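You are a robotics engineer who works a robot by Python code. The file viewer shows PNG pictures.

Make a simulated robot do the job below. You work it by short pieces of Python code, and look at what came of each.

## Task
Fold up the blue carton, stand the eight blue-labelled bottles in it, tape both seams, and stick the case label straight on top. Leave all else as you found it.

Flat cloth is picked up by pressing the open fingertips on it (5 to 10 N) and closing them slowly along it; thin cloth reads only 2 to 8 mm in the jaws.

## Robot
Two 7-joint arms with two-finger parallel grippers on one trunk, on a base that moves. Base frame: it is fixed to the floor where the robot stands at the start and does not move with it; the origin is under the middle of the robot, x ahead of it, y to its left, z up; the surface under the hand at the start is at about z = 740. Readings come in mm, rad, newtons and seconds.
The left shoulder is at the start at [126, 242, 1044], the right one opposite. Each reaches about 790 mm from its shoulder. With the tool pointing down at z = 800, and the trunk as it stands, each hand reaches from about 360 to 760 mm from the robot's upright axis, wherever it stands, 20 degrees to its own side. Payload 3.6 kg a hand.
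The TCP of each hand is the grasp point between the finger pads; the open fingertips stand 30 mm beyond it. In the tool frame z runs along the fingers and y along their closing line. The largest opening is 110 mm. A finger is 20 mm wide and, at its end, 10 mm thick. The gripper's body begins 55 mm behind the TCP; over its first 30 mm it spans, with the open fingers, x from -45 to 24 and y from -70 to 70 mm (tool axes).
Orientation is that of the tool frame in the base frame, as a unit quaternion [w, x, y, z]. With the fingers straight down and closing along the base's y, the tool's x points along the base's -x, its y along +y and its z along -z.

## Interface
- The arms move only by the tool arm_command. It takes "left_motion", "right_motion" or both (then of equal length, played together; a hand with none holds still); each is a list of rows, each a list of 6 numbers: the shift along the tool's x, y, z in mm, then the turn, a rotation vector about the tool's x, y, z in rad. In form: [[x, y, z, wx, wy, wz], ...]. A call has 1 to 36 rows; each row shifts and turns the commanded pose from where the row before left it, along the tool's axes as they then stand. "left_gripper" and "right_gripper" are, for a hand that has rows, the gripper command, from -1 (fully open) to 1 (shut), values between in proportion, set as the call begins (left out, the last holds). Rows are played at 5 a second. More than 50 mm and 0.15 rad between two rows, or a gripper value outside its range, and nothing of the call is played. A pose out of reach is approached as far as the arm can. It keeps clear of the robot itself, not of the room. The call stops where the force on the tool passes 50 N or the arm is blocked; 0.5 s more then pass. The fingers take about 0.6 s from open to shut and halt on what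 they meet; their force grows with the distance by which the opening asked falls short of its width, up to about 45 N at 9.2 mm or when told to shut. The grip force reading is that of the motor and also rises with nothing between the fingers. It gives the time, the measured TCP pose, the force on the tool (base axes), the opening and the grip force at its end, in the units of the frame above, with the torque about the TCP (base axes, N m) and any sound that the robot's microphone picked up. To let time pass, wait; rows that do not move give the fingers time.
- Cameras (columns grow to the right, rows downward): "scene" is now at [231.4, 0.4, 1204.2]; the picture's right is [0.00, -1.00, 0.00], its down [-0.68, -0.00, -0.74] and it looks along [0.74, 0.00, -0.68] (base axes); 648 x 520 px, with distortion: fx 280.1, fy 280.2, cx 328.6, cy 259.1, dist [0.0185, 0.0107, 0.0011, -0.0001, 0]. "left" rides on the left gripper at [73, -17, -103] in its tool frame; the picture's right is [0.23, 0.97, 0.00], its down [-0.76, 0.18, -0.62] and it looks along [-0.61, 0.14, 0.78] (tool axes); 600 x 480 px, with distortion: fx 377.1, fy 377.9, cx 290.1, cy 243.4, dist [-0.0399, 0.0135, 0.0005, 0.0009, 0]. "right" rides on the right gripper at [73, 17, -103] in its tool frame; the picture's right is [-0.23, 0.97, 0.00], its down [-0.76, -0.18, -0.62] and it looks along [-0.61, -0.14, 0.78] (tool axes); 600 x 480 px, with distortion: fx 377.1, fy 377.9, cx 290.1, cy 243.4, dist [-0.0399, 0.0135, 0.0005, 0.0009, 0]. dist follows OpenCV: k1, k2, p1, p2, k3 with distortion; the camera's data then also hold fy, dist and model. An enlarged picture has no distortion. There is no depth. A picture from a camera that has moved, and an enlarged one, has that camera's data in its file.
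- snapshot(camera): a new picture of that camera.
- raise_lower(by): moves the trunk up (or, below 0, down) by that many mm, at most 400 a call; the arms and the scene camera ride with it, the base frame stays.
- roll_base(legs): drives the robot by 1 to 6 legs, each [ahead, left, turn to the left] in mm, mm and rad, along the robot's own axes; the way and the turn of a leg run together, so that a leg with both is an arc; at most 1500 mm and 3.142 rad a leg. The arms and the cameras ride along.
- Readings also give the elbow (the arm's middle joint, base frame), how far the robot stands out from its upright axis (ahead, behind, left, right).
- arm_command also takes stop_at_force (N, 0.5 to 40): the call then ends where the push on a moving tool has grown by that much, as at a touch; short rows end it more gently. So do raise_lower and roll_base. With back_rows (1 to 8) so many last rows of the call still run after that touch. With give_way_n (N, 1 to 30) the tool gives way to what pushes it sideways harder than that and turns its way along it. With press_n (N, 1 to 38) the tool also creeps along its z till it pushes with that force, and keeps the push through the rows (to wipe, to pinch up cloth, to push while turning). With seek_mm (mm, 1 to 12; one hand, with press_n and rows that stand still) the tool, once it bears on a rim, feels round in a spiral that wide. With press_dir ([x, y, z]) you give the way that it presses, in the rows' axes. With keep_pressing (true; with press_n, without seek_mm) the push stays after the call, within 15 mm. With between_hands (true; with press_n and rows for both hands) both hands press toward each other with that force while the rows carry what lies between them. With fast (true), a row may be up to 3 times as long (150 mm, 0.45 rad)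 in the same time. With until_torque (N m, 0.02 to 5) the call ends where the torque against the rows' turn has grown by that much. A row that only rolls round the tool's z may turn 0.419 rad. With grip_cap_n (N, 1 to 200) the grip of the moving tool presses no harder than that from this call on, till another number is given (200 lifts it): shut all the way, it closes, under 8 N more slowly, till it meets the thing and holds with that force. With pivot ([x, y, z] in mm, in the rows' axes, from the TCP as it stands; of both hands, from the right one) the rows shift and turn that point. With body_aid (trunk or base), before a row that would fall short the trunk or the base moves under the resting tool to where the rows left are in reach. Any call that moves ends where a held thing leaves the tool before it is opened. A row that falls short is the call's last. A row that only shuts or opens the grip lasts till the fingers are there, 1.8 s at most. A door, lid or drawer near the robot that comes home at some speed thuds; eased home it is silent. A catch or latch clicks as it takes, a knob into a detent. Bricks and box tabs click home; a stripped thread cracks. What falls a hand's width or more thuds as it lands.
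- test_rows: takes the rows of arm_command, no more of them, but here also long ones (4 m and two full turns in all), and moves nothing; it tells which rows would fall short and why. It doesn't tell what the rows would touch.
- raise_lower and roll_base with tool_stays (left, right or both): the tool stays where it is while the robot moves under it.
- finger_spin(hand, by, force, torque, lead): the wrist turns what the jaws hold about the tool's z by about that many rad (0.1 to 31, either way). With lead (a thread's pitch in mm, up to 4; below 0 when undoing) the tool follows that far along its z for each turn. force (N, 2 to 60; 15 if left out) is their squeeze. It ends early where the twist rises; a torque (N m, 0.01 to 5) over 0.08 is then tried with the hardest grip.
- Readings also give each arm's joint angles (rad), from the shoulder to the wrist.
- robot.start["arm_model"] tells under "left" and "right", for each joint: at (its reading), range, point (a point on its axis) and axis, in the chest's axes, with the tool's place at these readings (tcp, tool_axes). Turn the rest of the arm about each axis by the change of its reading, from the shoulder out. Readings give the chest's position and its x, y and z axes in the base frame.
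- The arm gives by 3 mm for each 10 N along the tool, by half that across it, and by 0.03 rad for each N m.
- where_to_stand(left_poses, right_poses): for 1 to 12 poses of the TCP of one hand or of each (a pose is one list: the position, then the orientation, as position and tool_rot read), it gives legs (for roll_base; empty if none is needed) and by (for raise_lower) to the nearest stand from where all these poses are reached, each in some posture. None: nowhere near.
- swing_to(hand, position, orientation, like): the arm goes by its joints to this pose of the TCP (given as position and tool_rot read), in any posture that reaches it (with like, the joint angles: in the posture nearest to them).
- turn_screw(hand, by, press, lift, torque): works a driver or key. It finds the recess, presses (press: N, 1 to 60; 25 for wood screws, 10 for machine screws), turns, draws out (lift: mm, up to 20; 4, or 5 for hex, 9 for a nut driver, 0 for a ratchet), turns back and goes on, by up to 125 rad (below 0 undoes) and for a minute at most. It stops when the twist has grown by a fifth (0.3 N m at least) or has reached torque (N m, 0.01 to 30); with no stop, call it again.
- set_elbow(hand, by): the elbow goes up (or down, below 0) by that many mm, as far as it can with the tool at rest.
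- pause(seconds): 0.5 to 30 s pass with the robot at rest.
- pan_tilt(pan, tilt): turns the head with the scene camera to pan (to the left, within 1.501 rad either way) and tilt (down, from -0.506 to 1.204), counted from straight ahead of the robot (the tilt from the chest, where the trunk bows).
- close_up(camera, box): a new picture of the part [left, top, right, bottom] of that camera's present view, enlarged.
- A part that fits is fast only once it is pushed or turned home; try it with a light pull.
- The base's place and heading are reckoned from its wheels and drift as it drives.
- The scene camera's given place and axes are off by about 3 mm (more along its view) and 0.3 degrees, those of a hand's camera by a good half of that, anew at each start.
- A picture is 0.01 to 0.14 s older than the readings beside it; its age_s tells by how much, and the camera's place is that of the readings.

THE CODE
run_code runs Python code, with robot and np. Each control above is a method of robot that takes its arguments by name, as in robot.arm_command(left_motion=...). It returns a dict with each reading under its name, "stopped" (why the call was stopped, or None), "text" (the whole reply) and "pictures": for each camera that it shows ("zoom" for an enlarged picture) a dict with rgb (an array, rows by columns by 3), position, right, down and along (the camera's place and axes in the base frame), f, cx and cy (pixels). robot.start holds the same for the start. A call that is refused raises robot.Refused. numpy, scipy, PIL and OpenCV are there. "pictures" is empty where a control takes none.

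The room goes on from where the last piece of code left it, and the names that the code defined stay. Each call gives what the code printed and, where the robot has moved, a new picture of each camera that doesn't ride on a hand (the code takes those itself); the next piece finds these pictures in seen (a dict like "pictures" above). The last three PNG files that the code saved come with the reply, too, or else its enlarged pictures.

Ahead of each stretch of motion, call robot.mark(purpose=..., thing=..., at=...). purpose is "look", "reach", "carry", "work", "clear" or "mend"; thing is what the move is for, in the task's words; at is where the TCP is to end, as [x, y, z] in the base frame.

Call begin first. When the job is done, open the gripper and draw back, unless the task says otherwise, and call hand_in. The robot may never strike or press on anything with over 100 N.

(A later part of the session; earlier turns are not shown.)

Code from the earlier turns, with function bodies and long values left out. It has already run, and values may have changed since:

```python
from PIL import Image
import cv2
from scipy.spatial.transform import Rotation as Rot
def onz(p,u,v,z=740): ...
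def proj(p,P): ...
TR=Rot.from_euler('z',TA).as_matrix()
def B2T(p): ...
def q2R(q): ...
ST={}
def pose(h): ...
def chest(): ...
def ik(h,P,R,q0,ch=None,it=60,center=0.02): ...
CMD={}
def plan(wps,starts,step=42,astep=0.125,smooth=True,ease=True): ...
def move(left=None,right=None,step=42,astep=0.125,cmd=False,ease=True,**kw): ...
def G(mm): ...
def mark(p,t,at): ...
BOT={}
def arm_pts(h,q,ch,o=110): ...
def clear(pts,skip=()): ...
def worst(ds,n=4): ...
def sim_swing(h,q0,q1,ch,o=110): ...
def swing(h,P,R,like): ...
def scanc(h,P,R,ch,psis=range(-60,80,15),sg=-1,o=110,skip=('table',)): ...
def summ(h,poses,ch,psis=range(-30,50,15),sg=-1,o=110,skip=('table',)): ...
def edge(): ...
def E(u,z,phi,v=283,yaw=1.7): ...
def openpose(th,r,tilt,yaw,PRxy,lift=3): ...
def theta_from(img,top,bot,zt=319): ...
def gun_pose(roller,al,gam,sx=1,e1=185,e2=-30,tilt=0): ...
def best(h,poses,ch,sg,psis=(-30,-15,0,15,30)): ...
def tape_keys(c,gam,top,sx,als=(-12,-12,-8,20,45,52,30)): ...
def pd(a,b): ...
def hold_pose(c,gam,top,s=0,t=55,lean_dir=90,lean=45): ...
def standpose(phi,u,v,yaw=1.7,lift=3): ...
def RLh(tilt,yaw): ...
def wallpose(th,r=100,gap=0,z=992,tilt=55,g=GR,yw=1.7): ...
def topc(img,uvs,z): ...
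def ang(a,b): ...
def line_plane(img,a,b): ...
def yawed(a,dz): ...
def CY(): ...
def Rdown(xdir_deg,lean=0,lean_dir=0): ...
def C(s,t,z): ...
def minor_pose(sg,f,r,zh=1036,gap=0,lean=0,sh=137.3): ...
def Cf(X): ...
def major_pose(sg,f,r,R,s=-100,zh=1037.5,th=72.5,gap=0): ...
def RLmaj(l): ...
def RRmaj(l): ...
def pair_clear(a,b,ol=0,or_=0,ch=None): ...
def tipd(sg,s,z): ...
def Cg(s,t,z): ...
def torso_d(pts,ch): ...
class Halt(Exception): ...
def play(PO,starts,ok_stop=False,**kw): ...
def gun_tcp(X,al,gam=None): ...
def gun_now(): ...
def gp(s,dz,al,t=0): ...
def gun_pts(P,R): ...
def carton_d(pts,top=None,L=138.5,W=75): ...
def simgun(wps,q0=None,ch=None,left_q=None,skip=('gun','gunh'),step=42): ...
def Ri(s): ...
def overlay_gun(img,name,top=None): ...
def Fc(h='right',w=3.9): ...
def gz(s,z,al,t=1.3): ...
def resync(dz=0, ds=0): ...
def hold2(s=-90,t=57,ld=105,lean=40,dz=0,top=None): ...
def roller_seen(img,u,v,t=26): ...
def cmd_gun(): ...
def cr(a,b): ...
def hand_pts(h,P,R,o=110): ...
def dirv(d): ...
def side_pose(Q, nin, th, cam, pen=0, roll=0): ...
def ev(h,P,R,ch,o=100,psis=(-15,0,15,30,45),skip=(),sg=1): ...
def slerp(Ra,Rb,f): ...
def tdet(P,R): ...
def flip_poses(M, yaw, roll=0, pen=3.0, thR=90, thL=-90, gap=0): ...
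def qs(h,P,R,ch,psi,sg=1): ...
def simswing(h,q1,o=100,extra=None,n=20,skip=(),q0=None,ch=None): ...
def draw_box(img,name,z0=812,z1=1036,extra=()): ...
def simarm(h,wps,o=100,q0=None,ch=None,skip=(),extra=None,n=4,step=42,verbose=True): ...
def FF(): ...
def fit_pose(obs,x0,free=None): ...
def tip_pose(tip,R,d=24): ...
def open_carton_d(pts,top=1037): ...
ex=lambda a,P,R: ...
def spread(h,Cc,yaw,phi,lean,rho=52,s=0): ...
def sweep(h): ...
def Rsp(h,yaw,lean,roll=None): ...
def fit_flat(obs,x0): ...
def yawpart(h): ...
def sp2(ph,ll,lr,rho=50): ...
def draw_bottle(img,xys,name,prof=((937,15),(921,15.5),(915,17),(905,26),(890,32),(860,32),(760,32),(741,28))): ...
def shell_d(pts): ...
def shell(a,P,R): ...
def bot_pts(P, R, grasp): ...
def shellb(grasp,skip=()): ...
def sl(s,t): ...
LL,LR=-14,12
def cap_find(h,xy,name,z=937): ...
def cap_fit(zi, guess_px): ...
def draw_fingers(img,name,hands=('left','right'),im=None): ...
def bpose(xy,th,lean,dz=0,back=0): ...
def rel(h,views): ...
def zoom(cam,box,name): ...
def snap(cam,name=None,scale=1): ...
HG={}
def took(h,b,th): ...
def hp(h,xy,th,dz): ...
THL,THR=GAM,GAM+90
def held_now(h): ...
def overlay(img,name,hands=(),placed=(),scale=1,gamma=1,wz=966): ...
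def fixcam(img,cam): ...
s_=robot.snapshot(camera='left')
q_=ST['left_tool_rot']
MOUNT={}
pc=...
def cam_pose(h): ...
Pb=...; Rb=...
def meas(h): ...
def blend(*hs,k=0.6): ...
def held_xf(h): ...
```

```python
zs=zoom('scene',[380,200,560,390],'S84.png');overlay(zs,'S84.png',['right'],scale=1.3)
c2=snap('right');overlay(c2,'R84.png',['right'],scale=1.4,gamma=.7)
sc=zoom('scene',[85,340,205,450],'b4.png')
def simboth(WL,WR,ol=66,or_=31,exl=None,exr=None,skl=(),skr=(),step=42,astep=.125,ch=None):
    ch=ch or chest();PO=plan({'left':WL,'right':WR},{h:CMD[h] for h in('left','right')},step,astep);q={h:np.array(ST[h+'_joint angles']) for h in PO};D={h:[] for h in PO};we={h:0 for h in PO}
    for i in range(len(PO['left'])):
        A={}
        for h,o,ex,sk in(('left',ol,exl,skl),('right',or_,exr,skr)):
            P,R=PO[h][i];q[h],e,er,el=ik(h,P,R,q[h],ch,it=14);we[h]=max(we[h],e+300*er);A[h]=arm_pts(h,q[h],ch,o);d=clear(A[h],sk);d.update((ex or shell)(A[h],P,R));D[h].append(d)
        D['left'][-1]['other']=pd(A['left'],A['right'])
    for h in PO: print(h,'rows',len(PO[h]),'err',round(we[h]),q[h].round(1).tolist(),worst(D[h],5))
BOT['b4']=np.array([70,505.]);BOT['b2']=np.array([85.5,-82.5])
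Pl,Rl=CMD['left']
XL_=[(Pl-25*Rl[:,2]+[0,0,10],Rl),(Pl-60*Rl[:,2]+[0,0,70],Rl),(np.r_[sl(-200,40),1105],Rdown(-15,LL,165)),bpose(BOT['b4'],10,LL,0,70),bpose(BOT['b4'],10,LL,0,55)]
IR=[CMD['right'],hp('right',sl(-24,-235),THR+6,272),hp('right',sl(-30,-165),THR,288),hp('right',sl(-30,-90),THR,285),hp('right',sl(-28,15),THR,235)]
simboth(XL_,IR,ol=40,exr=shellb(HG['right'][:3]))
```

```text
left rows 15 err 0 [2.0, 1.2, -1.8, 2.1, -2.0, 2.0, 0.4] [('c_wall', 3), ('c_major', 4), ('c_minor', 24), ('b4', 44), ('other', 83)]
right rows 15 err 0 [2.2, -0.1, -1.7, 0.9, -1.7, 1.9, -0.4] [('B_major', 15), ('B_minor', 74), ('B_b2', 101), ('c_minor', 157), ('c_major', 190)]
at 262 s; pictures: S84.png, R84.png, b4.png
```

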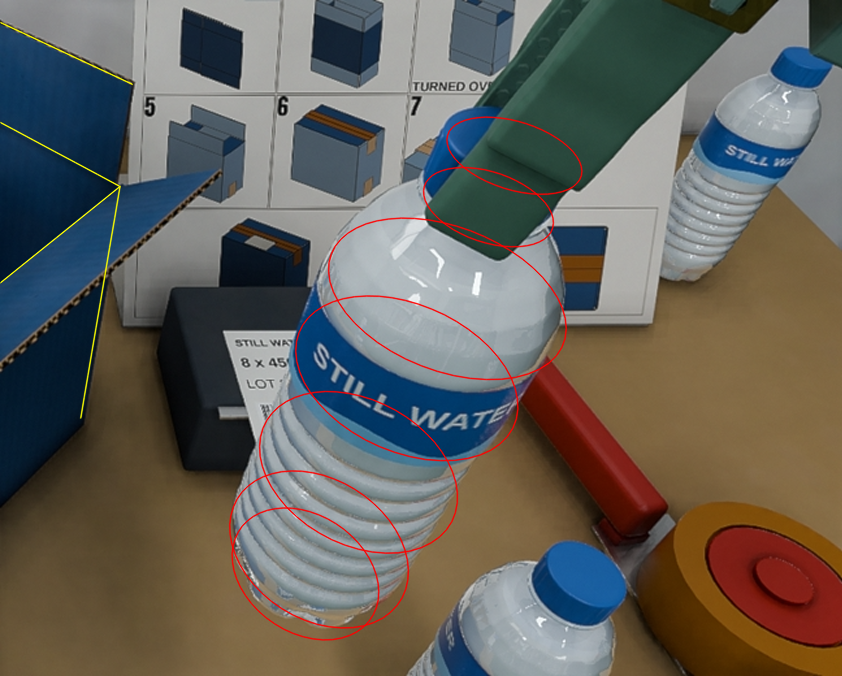

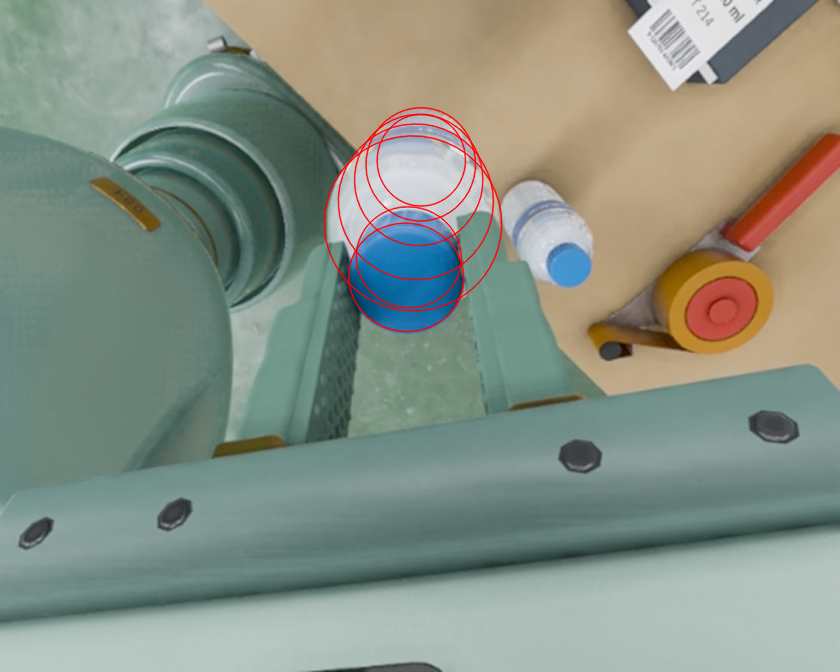

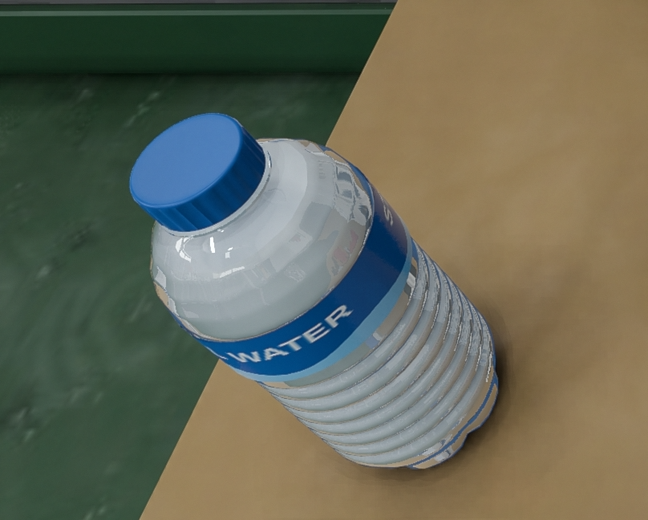

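```python
BOT['b4']=onz(sc,186,161,944.5)[:2];print(BOT['b4'])
PLACED={(-101,-37):C(-100.4,-38,952.5)}
mark('clear','bottle in the carton',XL_[1][0])
r=move(left=[CMD['left']],cmd=True,lg=G(40),hold=1,quiet=True)
r=move(left=XL_[:2],right=IR[:2],cmd=True,step=36,quiet=True)
XL_[3:]=[bpose(BOT['b4'],10,LL,0,70),bpose(BOT['b4'],10,LL,0,50)]
mark('carry','second bottle into the carton',hp('right',sl(-34,36.5),THR,4)[0])
r=move(left=XL_[2:],right=IR[2:],cmd=True,lg=G(66),step=40,hold=2);blend();print(held_now('right'))
c2=snap('right');overlay(c2,'R85.png',['right'],placed=PLACED.values(),scale=1.6,gamma=.5)
def cap_find(h,xy,name,z=944.5):
    img=snap(h);u,v=proj(img,[[xy[0],xy[1],z]])[0];w=75
    zi=zoom(h,[max(0,u-w),max(0,v-w*.8),u+w,v+w*.8],name)
    im=np.ascontiguousarray(zi['rgb'].astype(np.uint8)).copy();th=np.linspace(0,2*np.pi,60)
    for z_ in(z,z-17): cv2.polylines(im,[np.round(proj(zi,np.c_[xy[0]+15.3*np.cos(th),xy[1]+15.3*np.sin(th),th*0+z_])*8).astype(np.int32)],False,(255,255,0),1,cv2.LINE_AA,3)
    Image.fromarray(im).save(name);return zi
zs=zoom('scene',[170,100,440,400],'S85.png');overlay(zs,'S85.png',['right'],placed=PLACED.values(),scale=1.5,gamma=.7)
zl=cap_find('left',BOT['b4'],'capL.png')
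```

```text
[ 69.6 504.4]
t 268.3 stopped: None
left p [  87.8  504.  1006.7] z [-0.23, -0.04, -0.97] x [0.96, 0.16, -0.24] F [-0.1  0.   0.5] M [0.0, 0.01, 0.04] open 66.5 gf 0.2
   q [2.28, 1.11, -2.16, 2.08, -1.77, 1.82, 0.44] elbow [ -72.7  708.8 1240.3]
right p [ 255.   259.4 1195.1] z [0.14, 0.15, -0.98] x [0.68, 0.71, 0.21] F [ 0.3 -0.3 -4.9] M [-0.03, 0.03, 0.04] open 30.2 gf 44.5
   q [2.31, -0.08, -1.86, 0.94, -1.5, 1.77, -0.39] elbow [  44.1   12.  1335.9]
  >> left_mean force: [-0.08, -0.27, 0.23]
  >> right_mean force: [0.31, 0.45, -4.67]
  >> left joints allow a turn about the tool's z of: [3.316, -2.618]
  >> right joints allow a turn about the tool's z of: [3.491, -2.618]
left off [ 1.3 -3.4  1.2] 0.59
right off [ 1.4  1.2 -0.6] 0.46
(array([ -27.8,   17. , 1179. ]), array([-27.7,  18.4, 974.5]))
at 268 s; pictures: scene, R85.png, S85.png, capL.png
```

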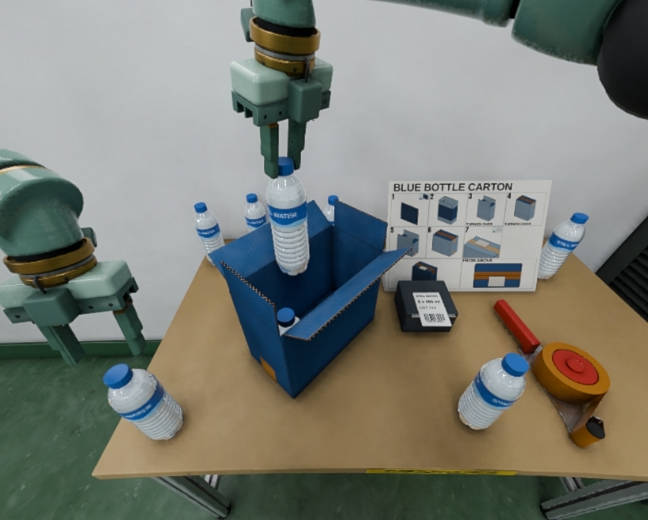

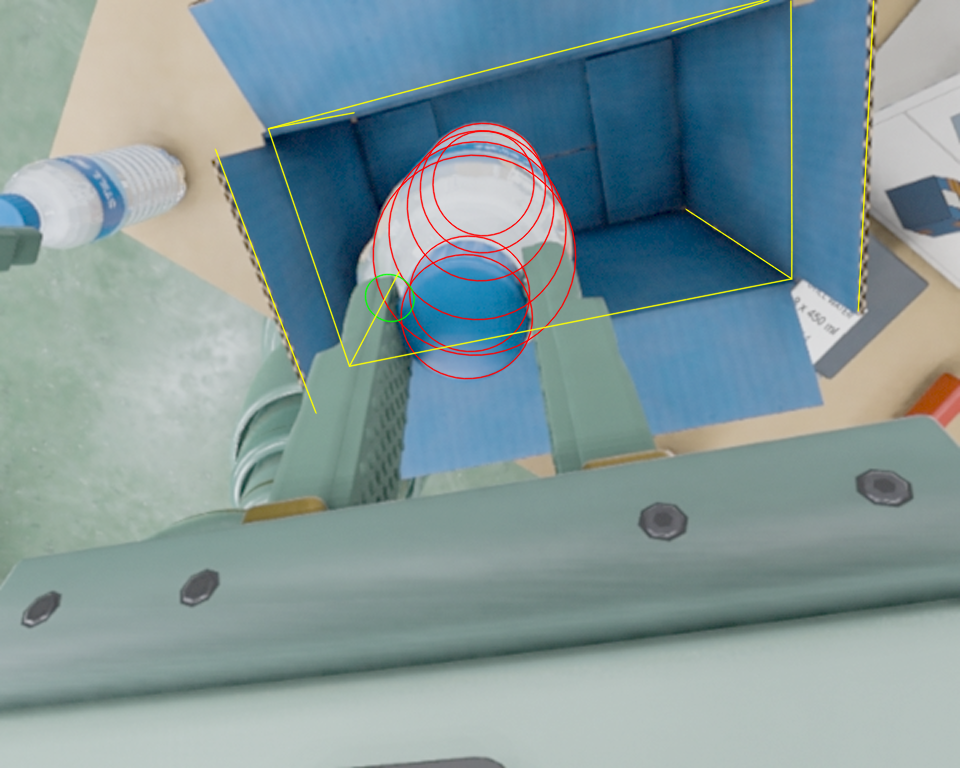

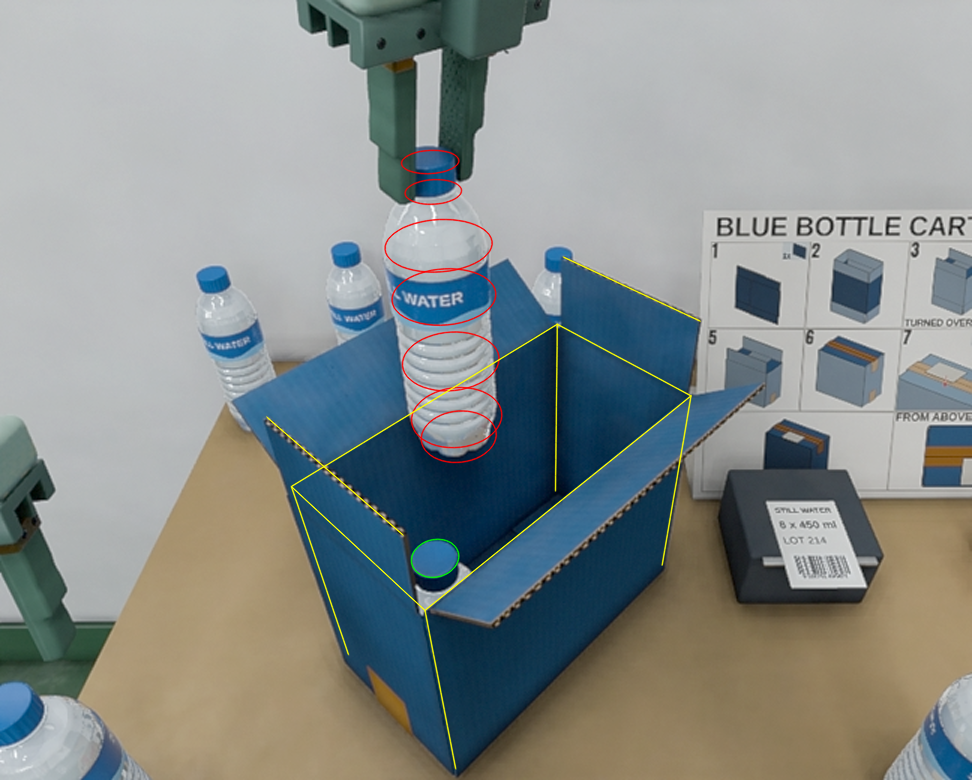

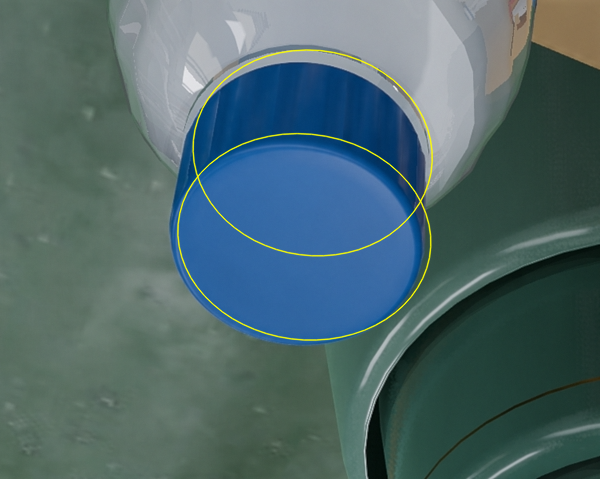

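```python
BOT['b4']=0.6*onz(zl,297,243,944.5)[:2]+0.4*BOT['b4'];print(BOT['b4'])
DR=[hp('right',sl(-30,25),THR,170),hp('right',sl(-33,33),THR,80),hp('right',sl(-33.5,35),THR,14)]
DL=[bpose(BOT['b4'],10,LL,0,30),bpose(BOT['b4'],10,LL,0,12),bpose(BOT['b4'],10,LL,0,2)]
simboth(DL,DR,skl=('b4',))
r=move(left=DL,right=DR,cmd=True,step=34,quiet=True)
r=move(left=[bpose(BOT['b4'],10,LL,.5)],right=[hp('right',sl(-33.5,35),THR,3.5)],cmd=True,step=6,hold=2);print(held_now('right'),Fc('right',0))
```

```text
[ 69.4 504.8]
left rows 7 err 0 [1.8, 1.2, -1.8, 2.1, -2.0, 1.9, 0.5] [('c_minor', 121), ('c_major', 125), ('c_wall', 137), ('other', 170), ('table', 189)]
right rows 7 err 0 [1.8, -0.0, -1.8, 1.1, -1.9, 1.5, -0.1] [('c_wall', 25), ('c_major', 26), ('c_minor', 48), ('table', 204), ('b2', 208)]
t 271.5 stopped: None
left p [ 74.1 505.1 957.1] z [-0.24, -0.04, -0.97] x [0.96, 0.17, -0.24] F [-0.3  0.3  0.3] M [-0.05, 0.02, 0.0] open 66.5 gf 0.0
   q [2.16, 1.15, -2.18, 2.12, -1.83, 1.7, 0.53] elbow [ -73.8  714.1 1217.2]
right p [262.7 274.6 965.9] z [0.14, 0.14, -0.98] x [0.68, 0.71, 0.2] F [ 0.4  0.5 -5. ] M [-0.03, 0.05, 0.01] open 30.2 gf 44.5
   q [1.92, -0.07, -1.96, 1.14, -1.66, 1.31, -0.03] elbow [  91.     7.1 1218.4]
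  >> left_mean force: [-0.03, 0.07, 0.24]
  >> right_mean force: [0.24, 0.46, -4.58]
  >> left joints allow a turn about the tool's z of: [3.491, -2.443]
  >> right joints allow a turn about the tool's z of: [2.967, -2.967]
(array([-32.5,  33. , 948.5]), array([-32.6,  32.5, 744. ])) [-0.1  0.5 -4.6]
at 272 s; pictures: scene
```

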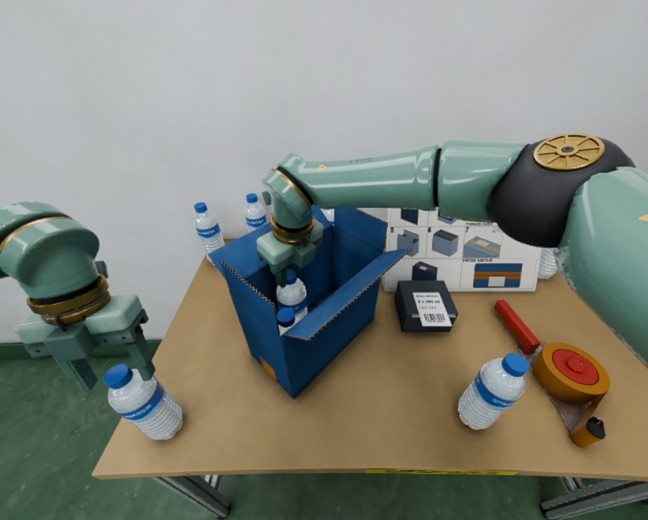

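```python
r=move(left=[CMD['left']],right=[hp('right',sl(-34,38),THR,0)],cmd=True,step=6,lg=1,hold=3);print(held_now('right'),Fc('right',0))
def took(h,b,th):
    P,R=meas(h);HG[h]=(P,R,BOT[b].copy(),th);del BOT[b]
    print('cap top in tool',((np.r_[HG[h][2],944.5]-P)@R).round(1))
took('left','b4',10)
sc=zoom('scene',[440,335,560,445],'b2.png')
```

```text
t 272.8 stopped: None
left p [ 74.5 505.2 956.2] z [-0.24, -0.05, -0.97] x [0.96, 0.17, -0.24] F [ 0.1 -1.  -0.4] M [-0.02, -0.02, -0.01] open 30.4 gf 43.6
   q [2.16, 1.14, -2.18, 2.12, -1.83, 1.69, 0.53] elbow [ -73.8  714.1 1217.2]
right p [263.  277.5 962.6] z [0.14, 0.14, -0.98] x [0.68, 0.71, 0.2] F [ 1.1 -0.7  1.9] M [-0.11, 0.01, -0.01] open 30.2 gf 44.5
   q [1.92, -0.08, -1.96, 1.12, -1.66, 1.31, -0.03] elbow [  88.2   11.6 1218. ]
  >> left_mean force: [0.12, -0.34, 0.04]
  >> right_mean force: [0.49, -0.56, 1.24]
  >> left joints allow a turn about the tool's z of: [3.491, -2.443]
  >> right joints allow a turn about the tool's z of: [2.967, -2.967]
(array([-34.2,  35.4, 946.1]), array([-33.4,  34.7, 741.6])) [ 0.7 -0.2  1.2]
cap top in tool [-2.  -1.  13.4]
at 273 s; pictures: scene, b2.png
```

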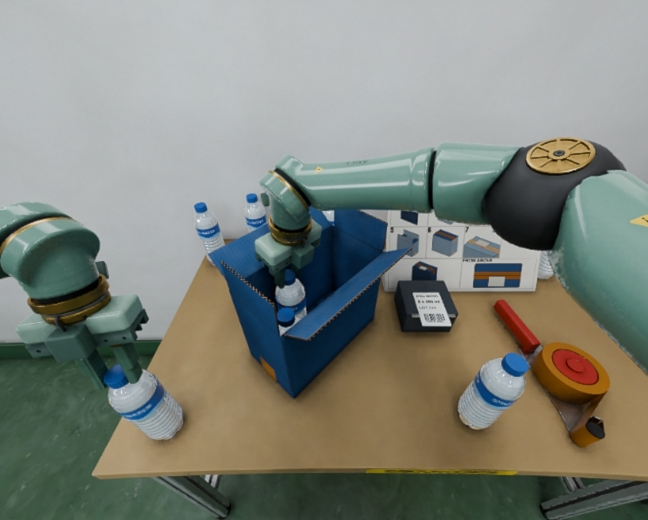

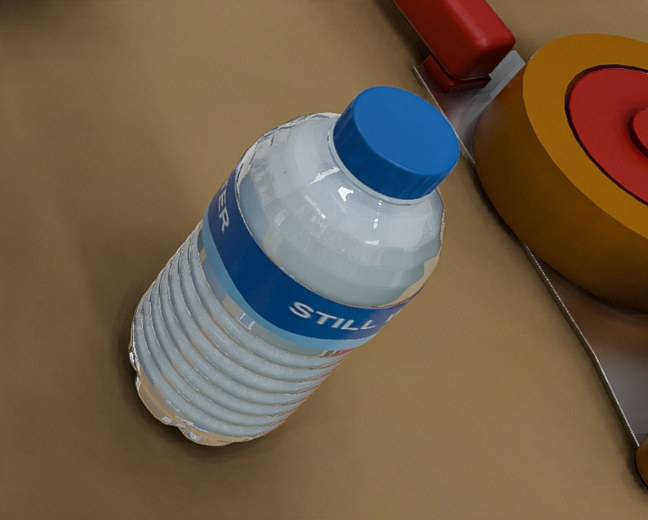

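```python
PLACED[(-34,36)]=C(-33.8,35.2,948)
BOT['b2']=onz(sc,407,131,944.5)[:2];print(BOT['b2']);LR=6
Pr,Rr=CMD['right']
XR_=[(Pr-30*Rr[:,2]+[0,0,10],Rr),(Pr-70*Rr[:,2]+[0,0,50],Rr),(np.r_[sl(10,-200),1095],Rdown(52,8,232)),bpose(BOT['b2'],55,LR,0,80),bpose(BOT['b2'],55,LR,0,60),bpose(BOT['b2'],55,LR,0,50)]
xy=HG['left'][2]
IL=[hp('left',xy,10,30),hp('left',xy+[8,-15],5,140),hp('left',sl(-240,50),THL+22,275),hp('left',sl(-185,40),THL+10,314),hp('left',sl(-90,30),THL,312),hp('left',sl(-92,32),THL,235)]
simboth(IL,XR_,ol=31,or_=56,exl=shellb(HG['left'][:3]))
mark('clear','bottle in the carton',XR_[1][0])
r=move(right=[CMD['right']],cmd=True,rg=G(60),hold=1,quiet=True)
mark('carry','third bottle into the carton',hp('left',sl(-100,35),THL,7)[0])
r=move(left=IL,right=XR_,cmd=True,step=43,hold=2);blend();print(held_now('left'))
c1=snap('left');overlay(c1,'L86.png',['left'],placed=PLACED.values(),scale=1.6,gamma=.5)
zs=zoom('scene',[170,100,440,400],'S86.png');overlay(zs,'S86.png',['left'],placed=PLACED.values(),scale=1.5,gamma=.7)
zr=cap_find('right',BOT['b2'],'capR.png')
```

```text
[ 85.8 -80.2]
left rows 19 err 0 [2.4, 0.2, -2.0, 1.1, -1.7, 2.4, -0.8] [('B_minor', 11), ('B_major', 15), ('c_minor', 126), ('c_major', 129), ('c_wall', 143)]
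right rows 19 err 0 [1.9, 1.3, -1.6, 2.3, -2.1, 1.8, -0.5] [('c_wall', 26), ('c_major', 26), ('b2', 43), ('c_minor', 49), ('table', 212)]
t 278.3 stopped: None
left p [ 225.9  311.5 1191.8] z [-0.18, 0.16, -0.97] x [0.7, -0.67, -0.24] F [ 0.7  0.2 -4.4] M [-0.04, -0.04, 0.01] open 30.4 gf 43.3
   q [2.4, 0.16, -2.08, 1.1, -1.67, 2.31, -0.83] elbow [  37.4  468.5 1354.1]
right p [  80.6  -88.1 1009.5] z [0.06, 0.09, -0.99] x [0.57, 0.81, 0.1] F [-0.2  0.4 -0.4] M [0.0, -0.04, 0.01] open 60.1 gf 0.2
   q [2.39, 1.24, -2.2, 2.32, -1.9, 1.59, -0.43] elbow [-110.3 -329.2 1231.7]
  >> left_mean force: [0.32, -0.01, -4.67]
  >> right_mean force: [0.15, -0.22, 0.15]
  >> left joints allow a turn about the tool's z of: [2.094, -3.84]
  >> right joints allow a turn about the tool's z of: [3.491, -2.618]
left off [ 1.3 -1.6  0.3] 0.18
right off [-0.9 -2.1  1.4] 0.17
(array([ -90. ,   31.7, 1179.8]), array([-89.7,  31.2, 975.3]))
at 278 s; pictures: scene, L86.png, S86.png, capR.png
```

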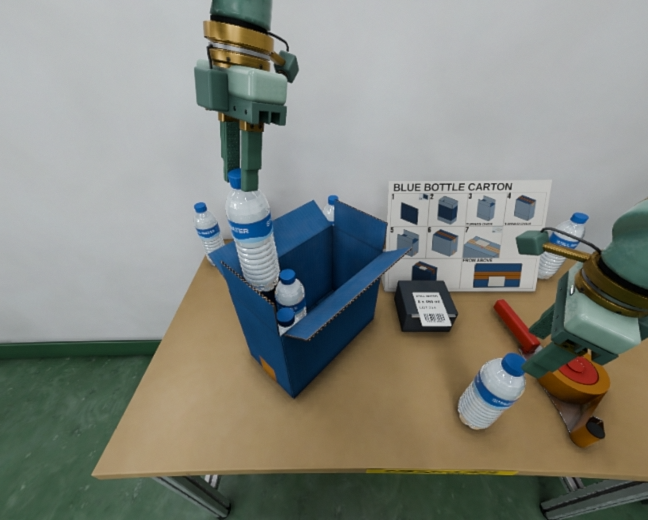

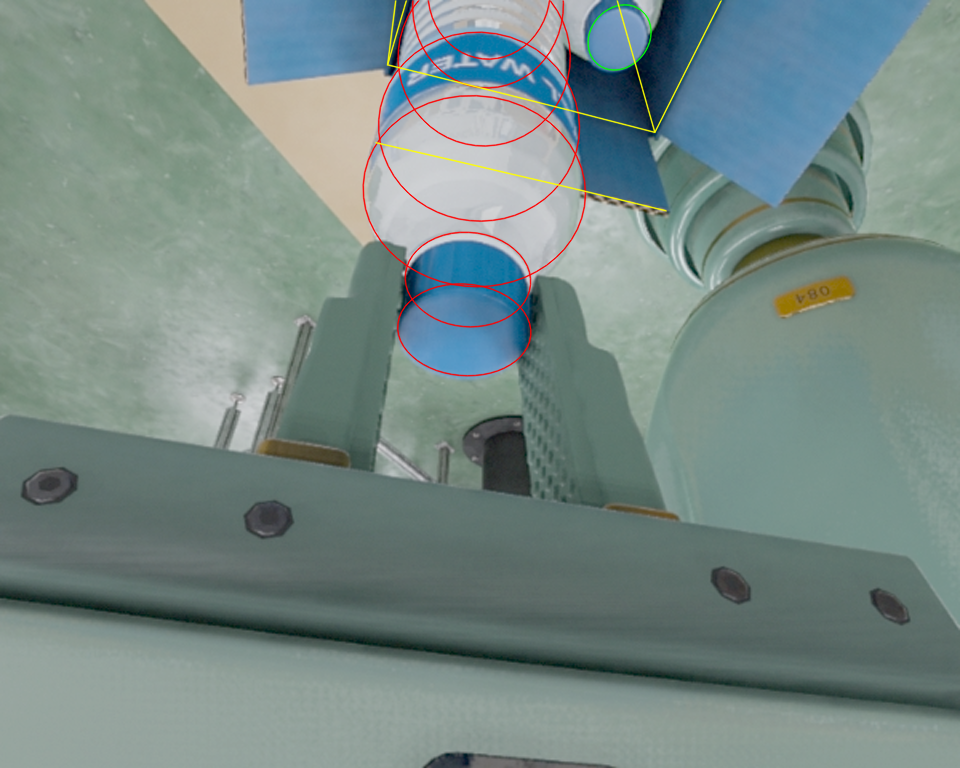

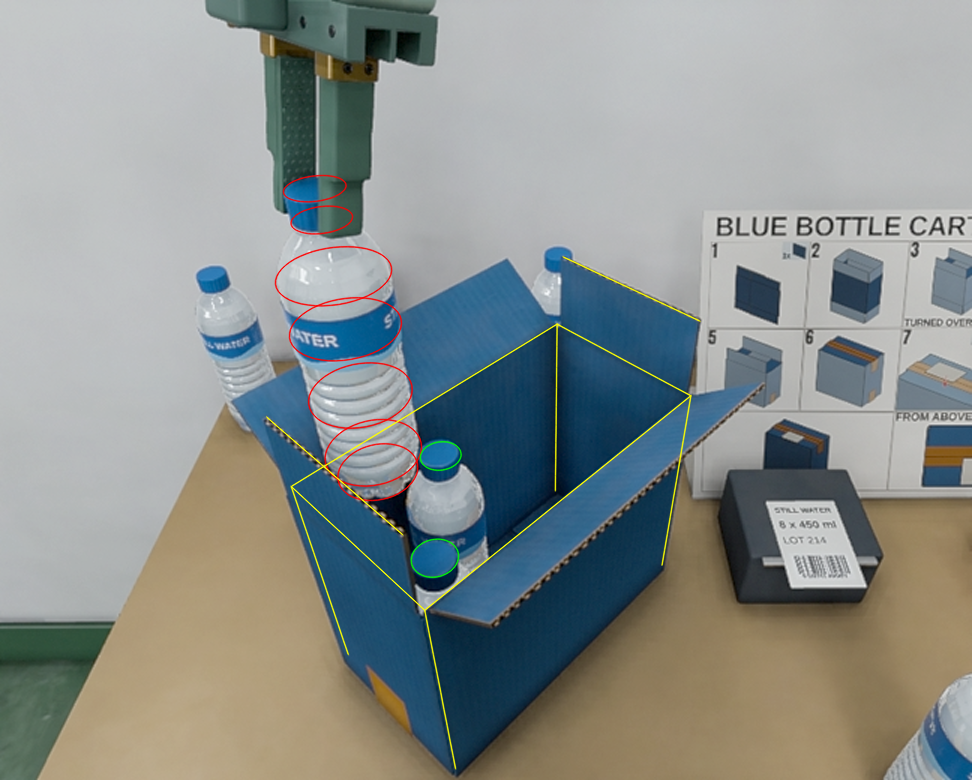

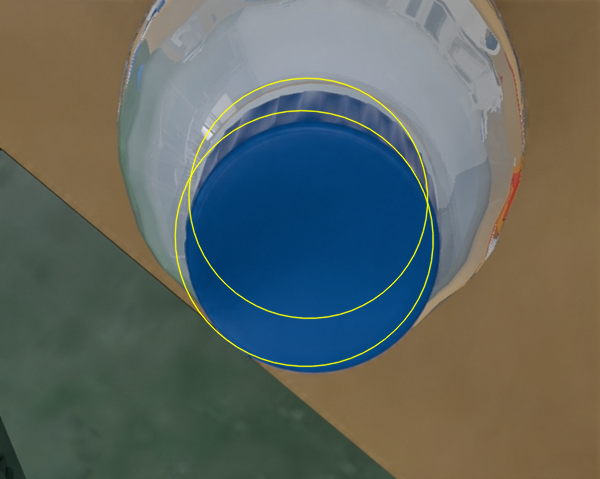

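```python
BOT['b2']=0.6*onz(zr,312,247,944.5)[:2]+0.4*BOT['b2'];print(BOT['b2'])
DL=[hp('left',sl(-96,33),THL,195),hp('left',sl(-101,34.5),THL,160),hp('left',sl(-101.3,35),THL,90),hp('left',sl(-101.3,36),THL,16)]
DR=[bpose(BOT['b2'],55,LR,0,40),bpose(BOT['b2'],55,LR,0,28),bpose(BOT['b2'],55,LR,0,14),bpose(BOT['b2'],55,LR,0,2)]
r=move(left=DL,right=DR,cmd=True,step=30,quiet=True);print(ST['left_force'])
r=move(left=[hp('left',sl(-101.3,36.5),THL,5.5)],right=[bpose(BOT['b2'],55,LR,.3)],cmd=True,step=6,hold=2);print(held_now('left'),Fc('left',0))
```

```text
[ 86.  -80.8]
[-0.5, -0.6, -5.8]
t 281.8 stopped: None
left p [220.  321.7 963.4] z [-0.18, 0.16, -0.97] x [0.7, -0.67, -0.25] F [-0.5  0.8  5.8] M [0.06, 0.01, 0.0] open 30.4 gf 43.4
   q [1.97, 0.31, -2.01, 1.42, -1.77, 1.8, -0.32] elbow [  83.2  511.2 1231.7]
right p [ 84.  -85.  958.3] z [0.06, 0.09, -0.99] x [0.57, 0.81, 0.1] F [-0.2 -0.4  0. ] M [0.02, -0.02, -0.02] open 60.1 gf 0.0
   q [2.2, 1.23, -2.19, 2.32, -2.0, 1.47, -0.34] elbow [ -93.4 -328.6 1212.2]
  >> left_mean force: [-0.96, 0.68, 6.4]
  >> right_mean force: [0.05, 0.04, -0.04]
  >> left joints allow a turn about the tool's z of: [2.618, -3.665]
  >> right joints allow a turn about the tool's z of: [3.316, -2.618]
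(array([-103.3,   35.6,  952.5]), array([-103.8,   35.5,  748. ])) [-1.2  0.   6.4]
at 282 s; pictures: scene
```

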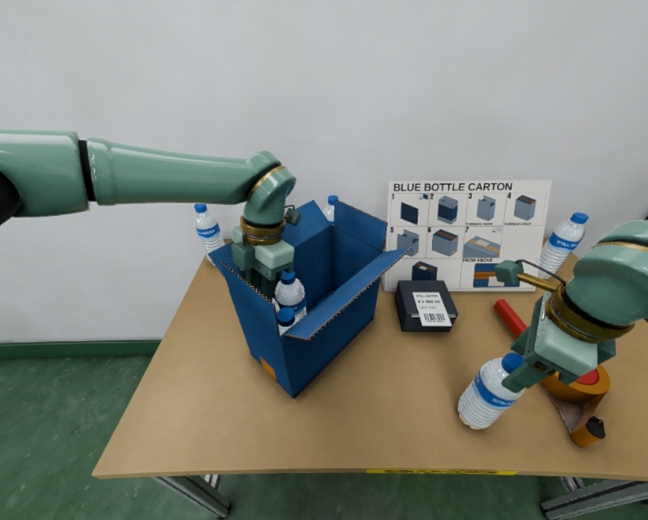

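```python
PLACED[(-101,36)]=C(-103,35.6,952.5)
mark('reach','fourth bottle',CMD['right'][0])
r=move(left=[CMD['left']],right=[CMD['right']],cmd=True,lg=G(40),rg=1,hold=3,quiet=True)
took('right','b2',55);xy=HG['right'][2]
Pl,Rl=CMD['left']
XL_=[(Pl-25*Rl[:,2]+[0,0,10],Rl),(Pl-60*Rl[:,2]+[0,0,80],Rl),(np.r_[sl(-220,70),1115],Rdown(-10,0,170)),(np.array([90,540,1120.]),Rdown(20,10,200)),(np.array([60,580,1120.]),Rdown(30,12,210)),(np.array([50,595,1120.]),Rdown(32,12,212))]
IR=[hp('right',xy,55,40),hp('right',xy+[5,40],53,170),hp('right',sl(0,-215),THR+3,270),hp('right',sl(-25,-160),THR,290),hp('right',sl(-28,-90),THR,286),hp('right',sl(-26,-30),THR,238)]
simboth(XL_,IR,ol=40,exr=shellb(HG['right'][:3]))
t_=move(left=XL_,right=IR,cmd=True,test=True)
if 'every row' in t_['text']:
    mark('carry','fourth bottle into the carton',hp('right',sl(-34,-36),THR,3)[0])
    r=move(left=XL_,right=IR,cmd=True,step=43,hold=2);blend();print(held_now('right'))
    c2=snap('right');overlay(c2,'R87.png',['right'],placed=PLACED.values(),scale=1.6,gamma=.5)
    zs=zoom('scene',[170,100,440,400],'S87.png');overlay(zs,'S87.png',['right'],placed=PLACED.values(),scale=1.5,gamma=.7)
```

```text
cap top in tool [ 3.  -0.  14.6]
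left rows 19 err 0 [2.2, 1.5, -1.5, 2.3, -2.3, 2.4, 0.4] [('c_wall', 6), ('c_major', 7), ('c_minor', 21), ('table', 210), ('other', 223)]
right rows 19 err 0 [2.3, 0.0, -1.7, 1.1, -1.7, 2.0, -0.4] [('B_major', 17), ('B_minor', 76), ('B_gun', 122), ('B_label', 128), ('c_major', 147)]
every row is in reach
t 287.9 stopped: None
left p [  51.6  594.9 1119.3] z [0.18, 0.11, -0.98] x [0.83, 0.52, 0.21] F [-0.4  0.2  0.9] M [-0.01, -0.01, -0.05] open 40.3 gf 0.0
   q [2.67, 1.53, -2.0, 2.3, -2.32, 2.4, 0.41] elbow [-181.9  755.1 1195.2]
right p [ 226.9  224.4 1197.4] z [0.07, 0.07, -1.0] x [0.69, 0.72, 0.1] F [ 0.5  0.5 -5. ] M [0.03, 0.01, 0.0] open 29.7 gf 44.1
   q [2.35, 0.02, -1.84, 1.1, -1.54, 1.89, -0.4] elbow [  44.2  -21.7 1349.2]
  >> left_mean force: [-0.22, -0.2, 0.06]
  >> right_mean force: [0.4, 0.39, -4.77]
  >> left joints allow a turn about the tool's z of: [3.316, -2.618]
  >> right joints allow a turn about the tool's z of: [3.316, -2.618]
left off [ 1.5  0.8 -0.6] 0.29
right off [2.9 0.4 0.8] 0.39
(array([ -24.1,  -27.8, 1183.3]), array([-23.1, -28.5, 978.8]))
at 288 s; pictures: scene, R87.png, S87.png
```

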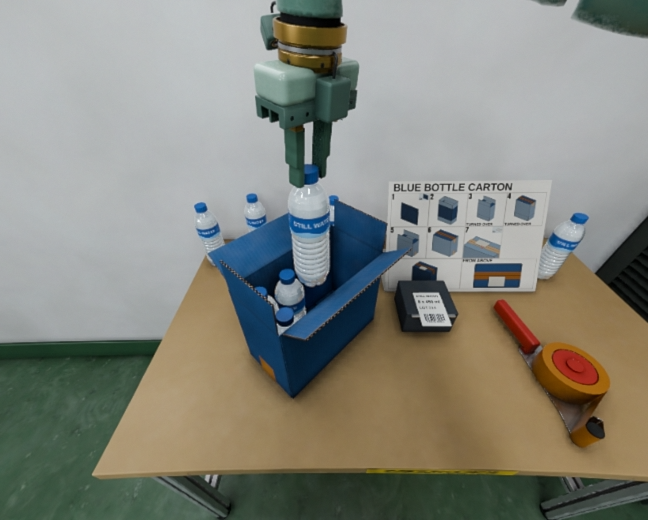

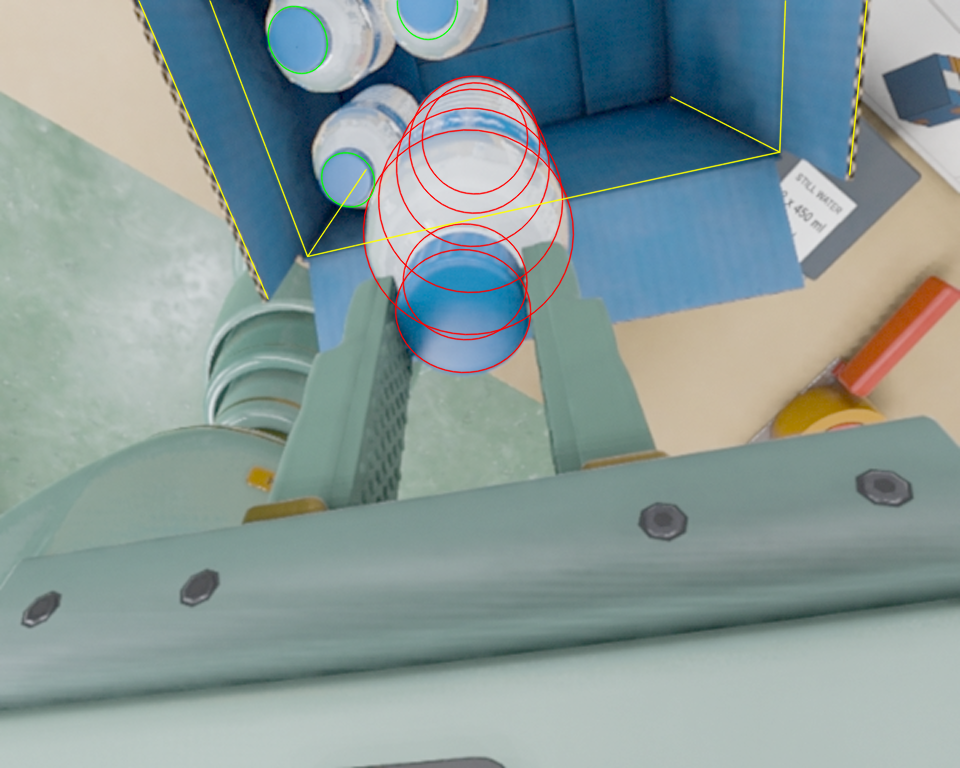

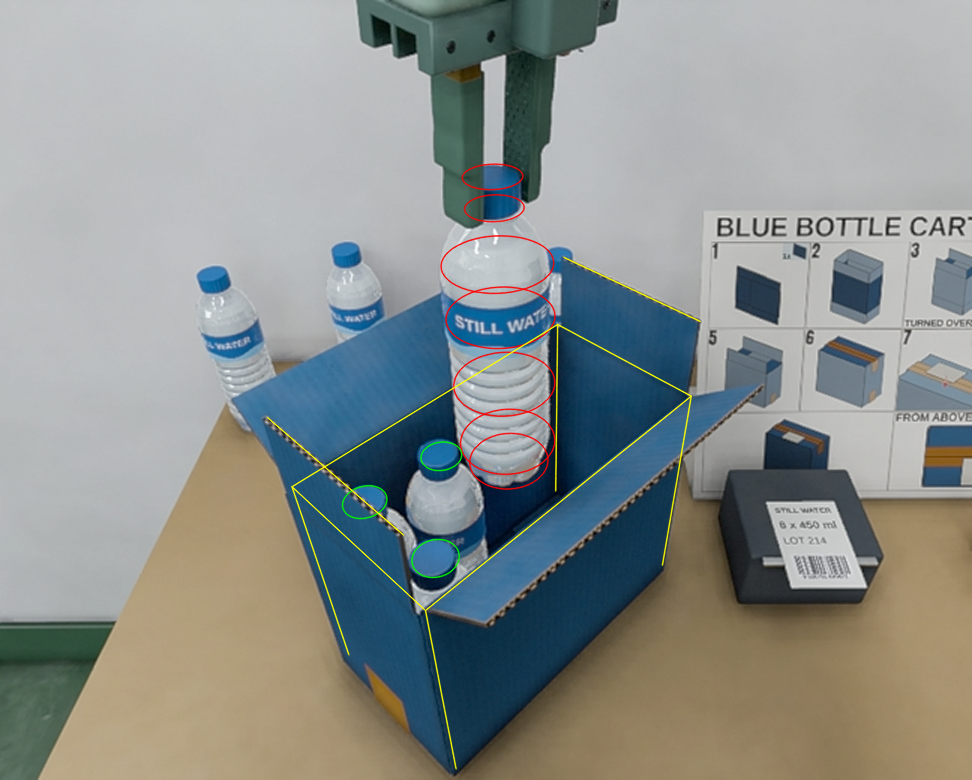

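```python
DR=[hp('right',sl(-28,-33),THR,165),hp('right',sl(-32,-35),THR,80),hp('right',sl(-34,-35.5),THR,13)]
r=move(right=DR,cmd=True,step=34,quiet=True);print(ST['right_force'],held_now('right'))
r=move(right=[hp('right',sl(-34,-35.5),THR,2)],cmd=True,step=6,hold=2);print(held_now('right'),Fc('right',0))
zf=zoom('scene',[180,180,350,280],'far3.png');z8=zoom('scene',[520,200,610,290],'b8.png')
```

```text
[0.2, -0.4, -4.5] (array([-35.8, -36.6, 955.9]), array([-35.7, -36.4, 751.4]))
t 291.3 stopped: None
left p [  50.5  596.3 1121. ] z [0.18, 0.11, -0.98] x [0.83, 0.52, 0.21] F [-0.2  0.8  0.5] M [-0.01, 0.0, 0.01] open 40.3 gf 0.1
   q [2.67, 1.53, -2.0, 2.3, -2.32, 2.4, 0.41] elbow [-181.7  751.6 1196.9]
right p [212.1 225.8 963.1] z [0.07, 0.08, -0.99] x [0.69, 0.71, 0.11] F [ 0.6 -0.4  4.9] M [-0.06, -0.08, -0.01] open 29.9 gf 43.9
   q [1.95, 0.1, -1.93, 1.47, -1.75, 1.39, 0.1] elbow [  89.1  -47.7 1230.5]
  >> left_mean force: [-0.01, -0.45, 0.32]
  >> right_mean force: [0.33, -0.57, 4.66]
  >> right joints allow a turn about the tool's z of: [2.967, -2.967]
(array([-36.1, -36.7, 948.3]), array([-35.7, -35.6, 743.9])) [ 0.6 -0.3  4.7]
at 291 s; pictures: scene, far3.png, b8.png
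```

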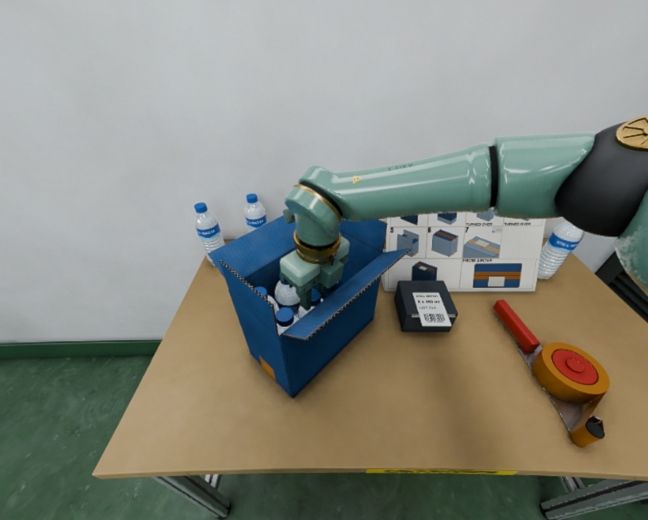

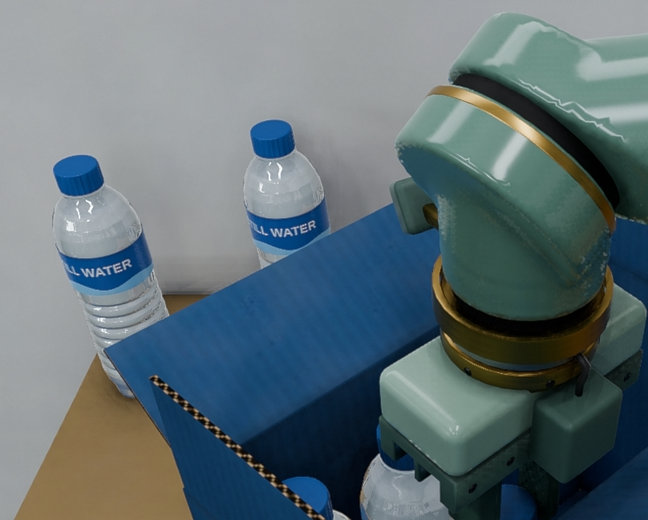

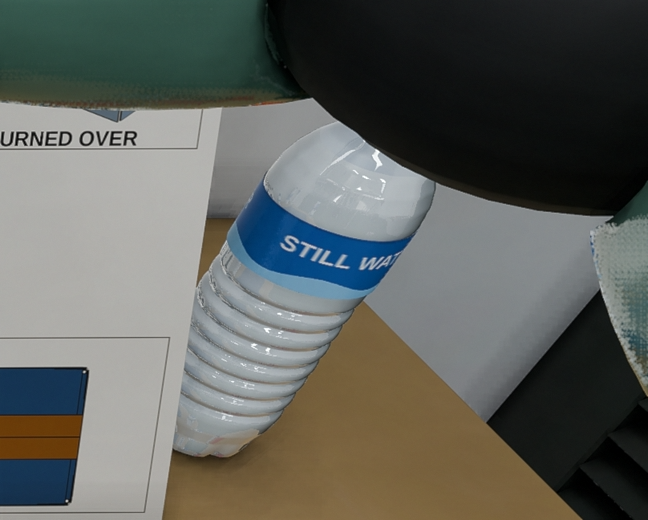

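```python
PLACED[(-34,-36)]=C(-36,-36.3,948)
BOT['b7']=onz(zf,76,167,944.5)[:2];BOT['b6']=onz(zf,271,131,944.5)[:2]
Pr,Rr=CMD['right']
XR_=[(Pr-30*Rr[:,2]+[0,0,10],Rr),(Pr-70*Rr[:,2]+[0,0,60],Rr),(np.array([140,60,1120.]),Rdown(15,8,195)),(np.array([110,-70,1120.]),Rdown(-15,12,165))]
simarm('right',XR_,o=60,extra=shell)
mark('clear','bottle in the carton',XR_[-1][0])
r=move(right=[CMD['right']],cmd=True,rg=G(60),hold=1,quiet=True)
r=move(right=XR_,cmd=True,step=45,astep=.14)
z5=zoom('scene',[300,180,370,236],'b5.png');z8=zoom('scene',[530,195,620,285],'b8.png');print(BOT)
```

```text
right rows 13 ikerr 0 mg 0.29 q [2.3, 1.1, -1.7, 2.2, -2.0, 2.0, 0.7] [('c_wall', 21), ('c_major', 21), ('c_minor', 50), ('torso', 160)]
t 295.4 stopped: None
left p [  50.6  596.3 1121.2] z [0.18, 0.11, -0.98] x [0.83, 0.52, 0.21] F [-0.6  0.7  0.1] M [0.0, 0.01, -0.01] open 40.3 gf 0.0
   q [2.67, 1.53, -1.99, 2.3, -2.32, 2.41, 0.4] elbow [-184.1  753.  1195.7]
right p [ 106.8  -67.5 1120.2] z [0.2, -0.05, -0.98] x [0.94, -0.26, 0.21] F [ 0.1 -0.2 -0.9] M [0.0, 0.01, 0.01] open 60.1 gf 0.0
   q [2.56, 1.06, -2.02, 2.24, -1.88, 1.85, 0.77] elbow [ -90.  -303.6 1292.1]
  >> right joints allow a turn about the tool's z of: [2.269, -3.84]
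{'b5': array([591.3, 185. ]), 'b6': array([586.4, 418. ]), 'b7': array([535.2, 545.4]), 'b8': array([ 495.2, -445.2])}
at 295 s; pictures: scene, b5.png, b8.png
```

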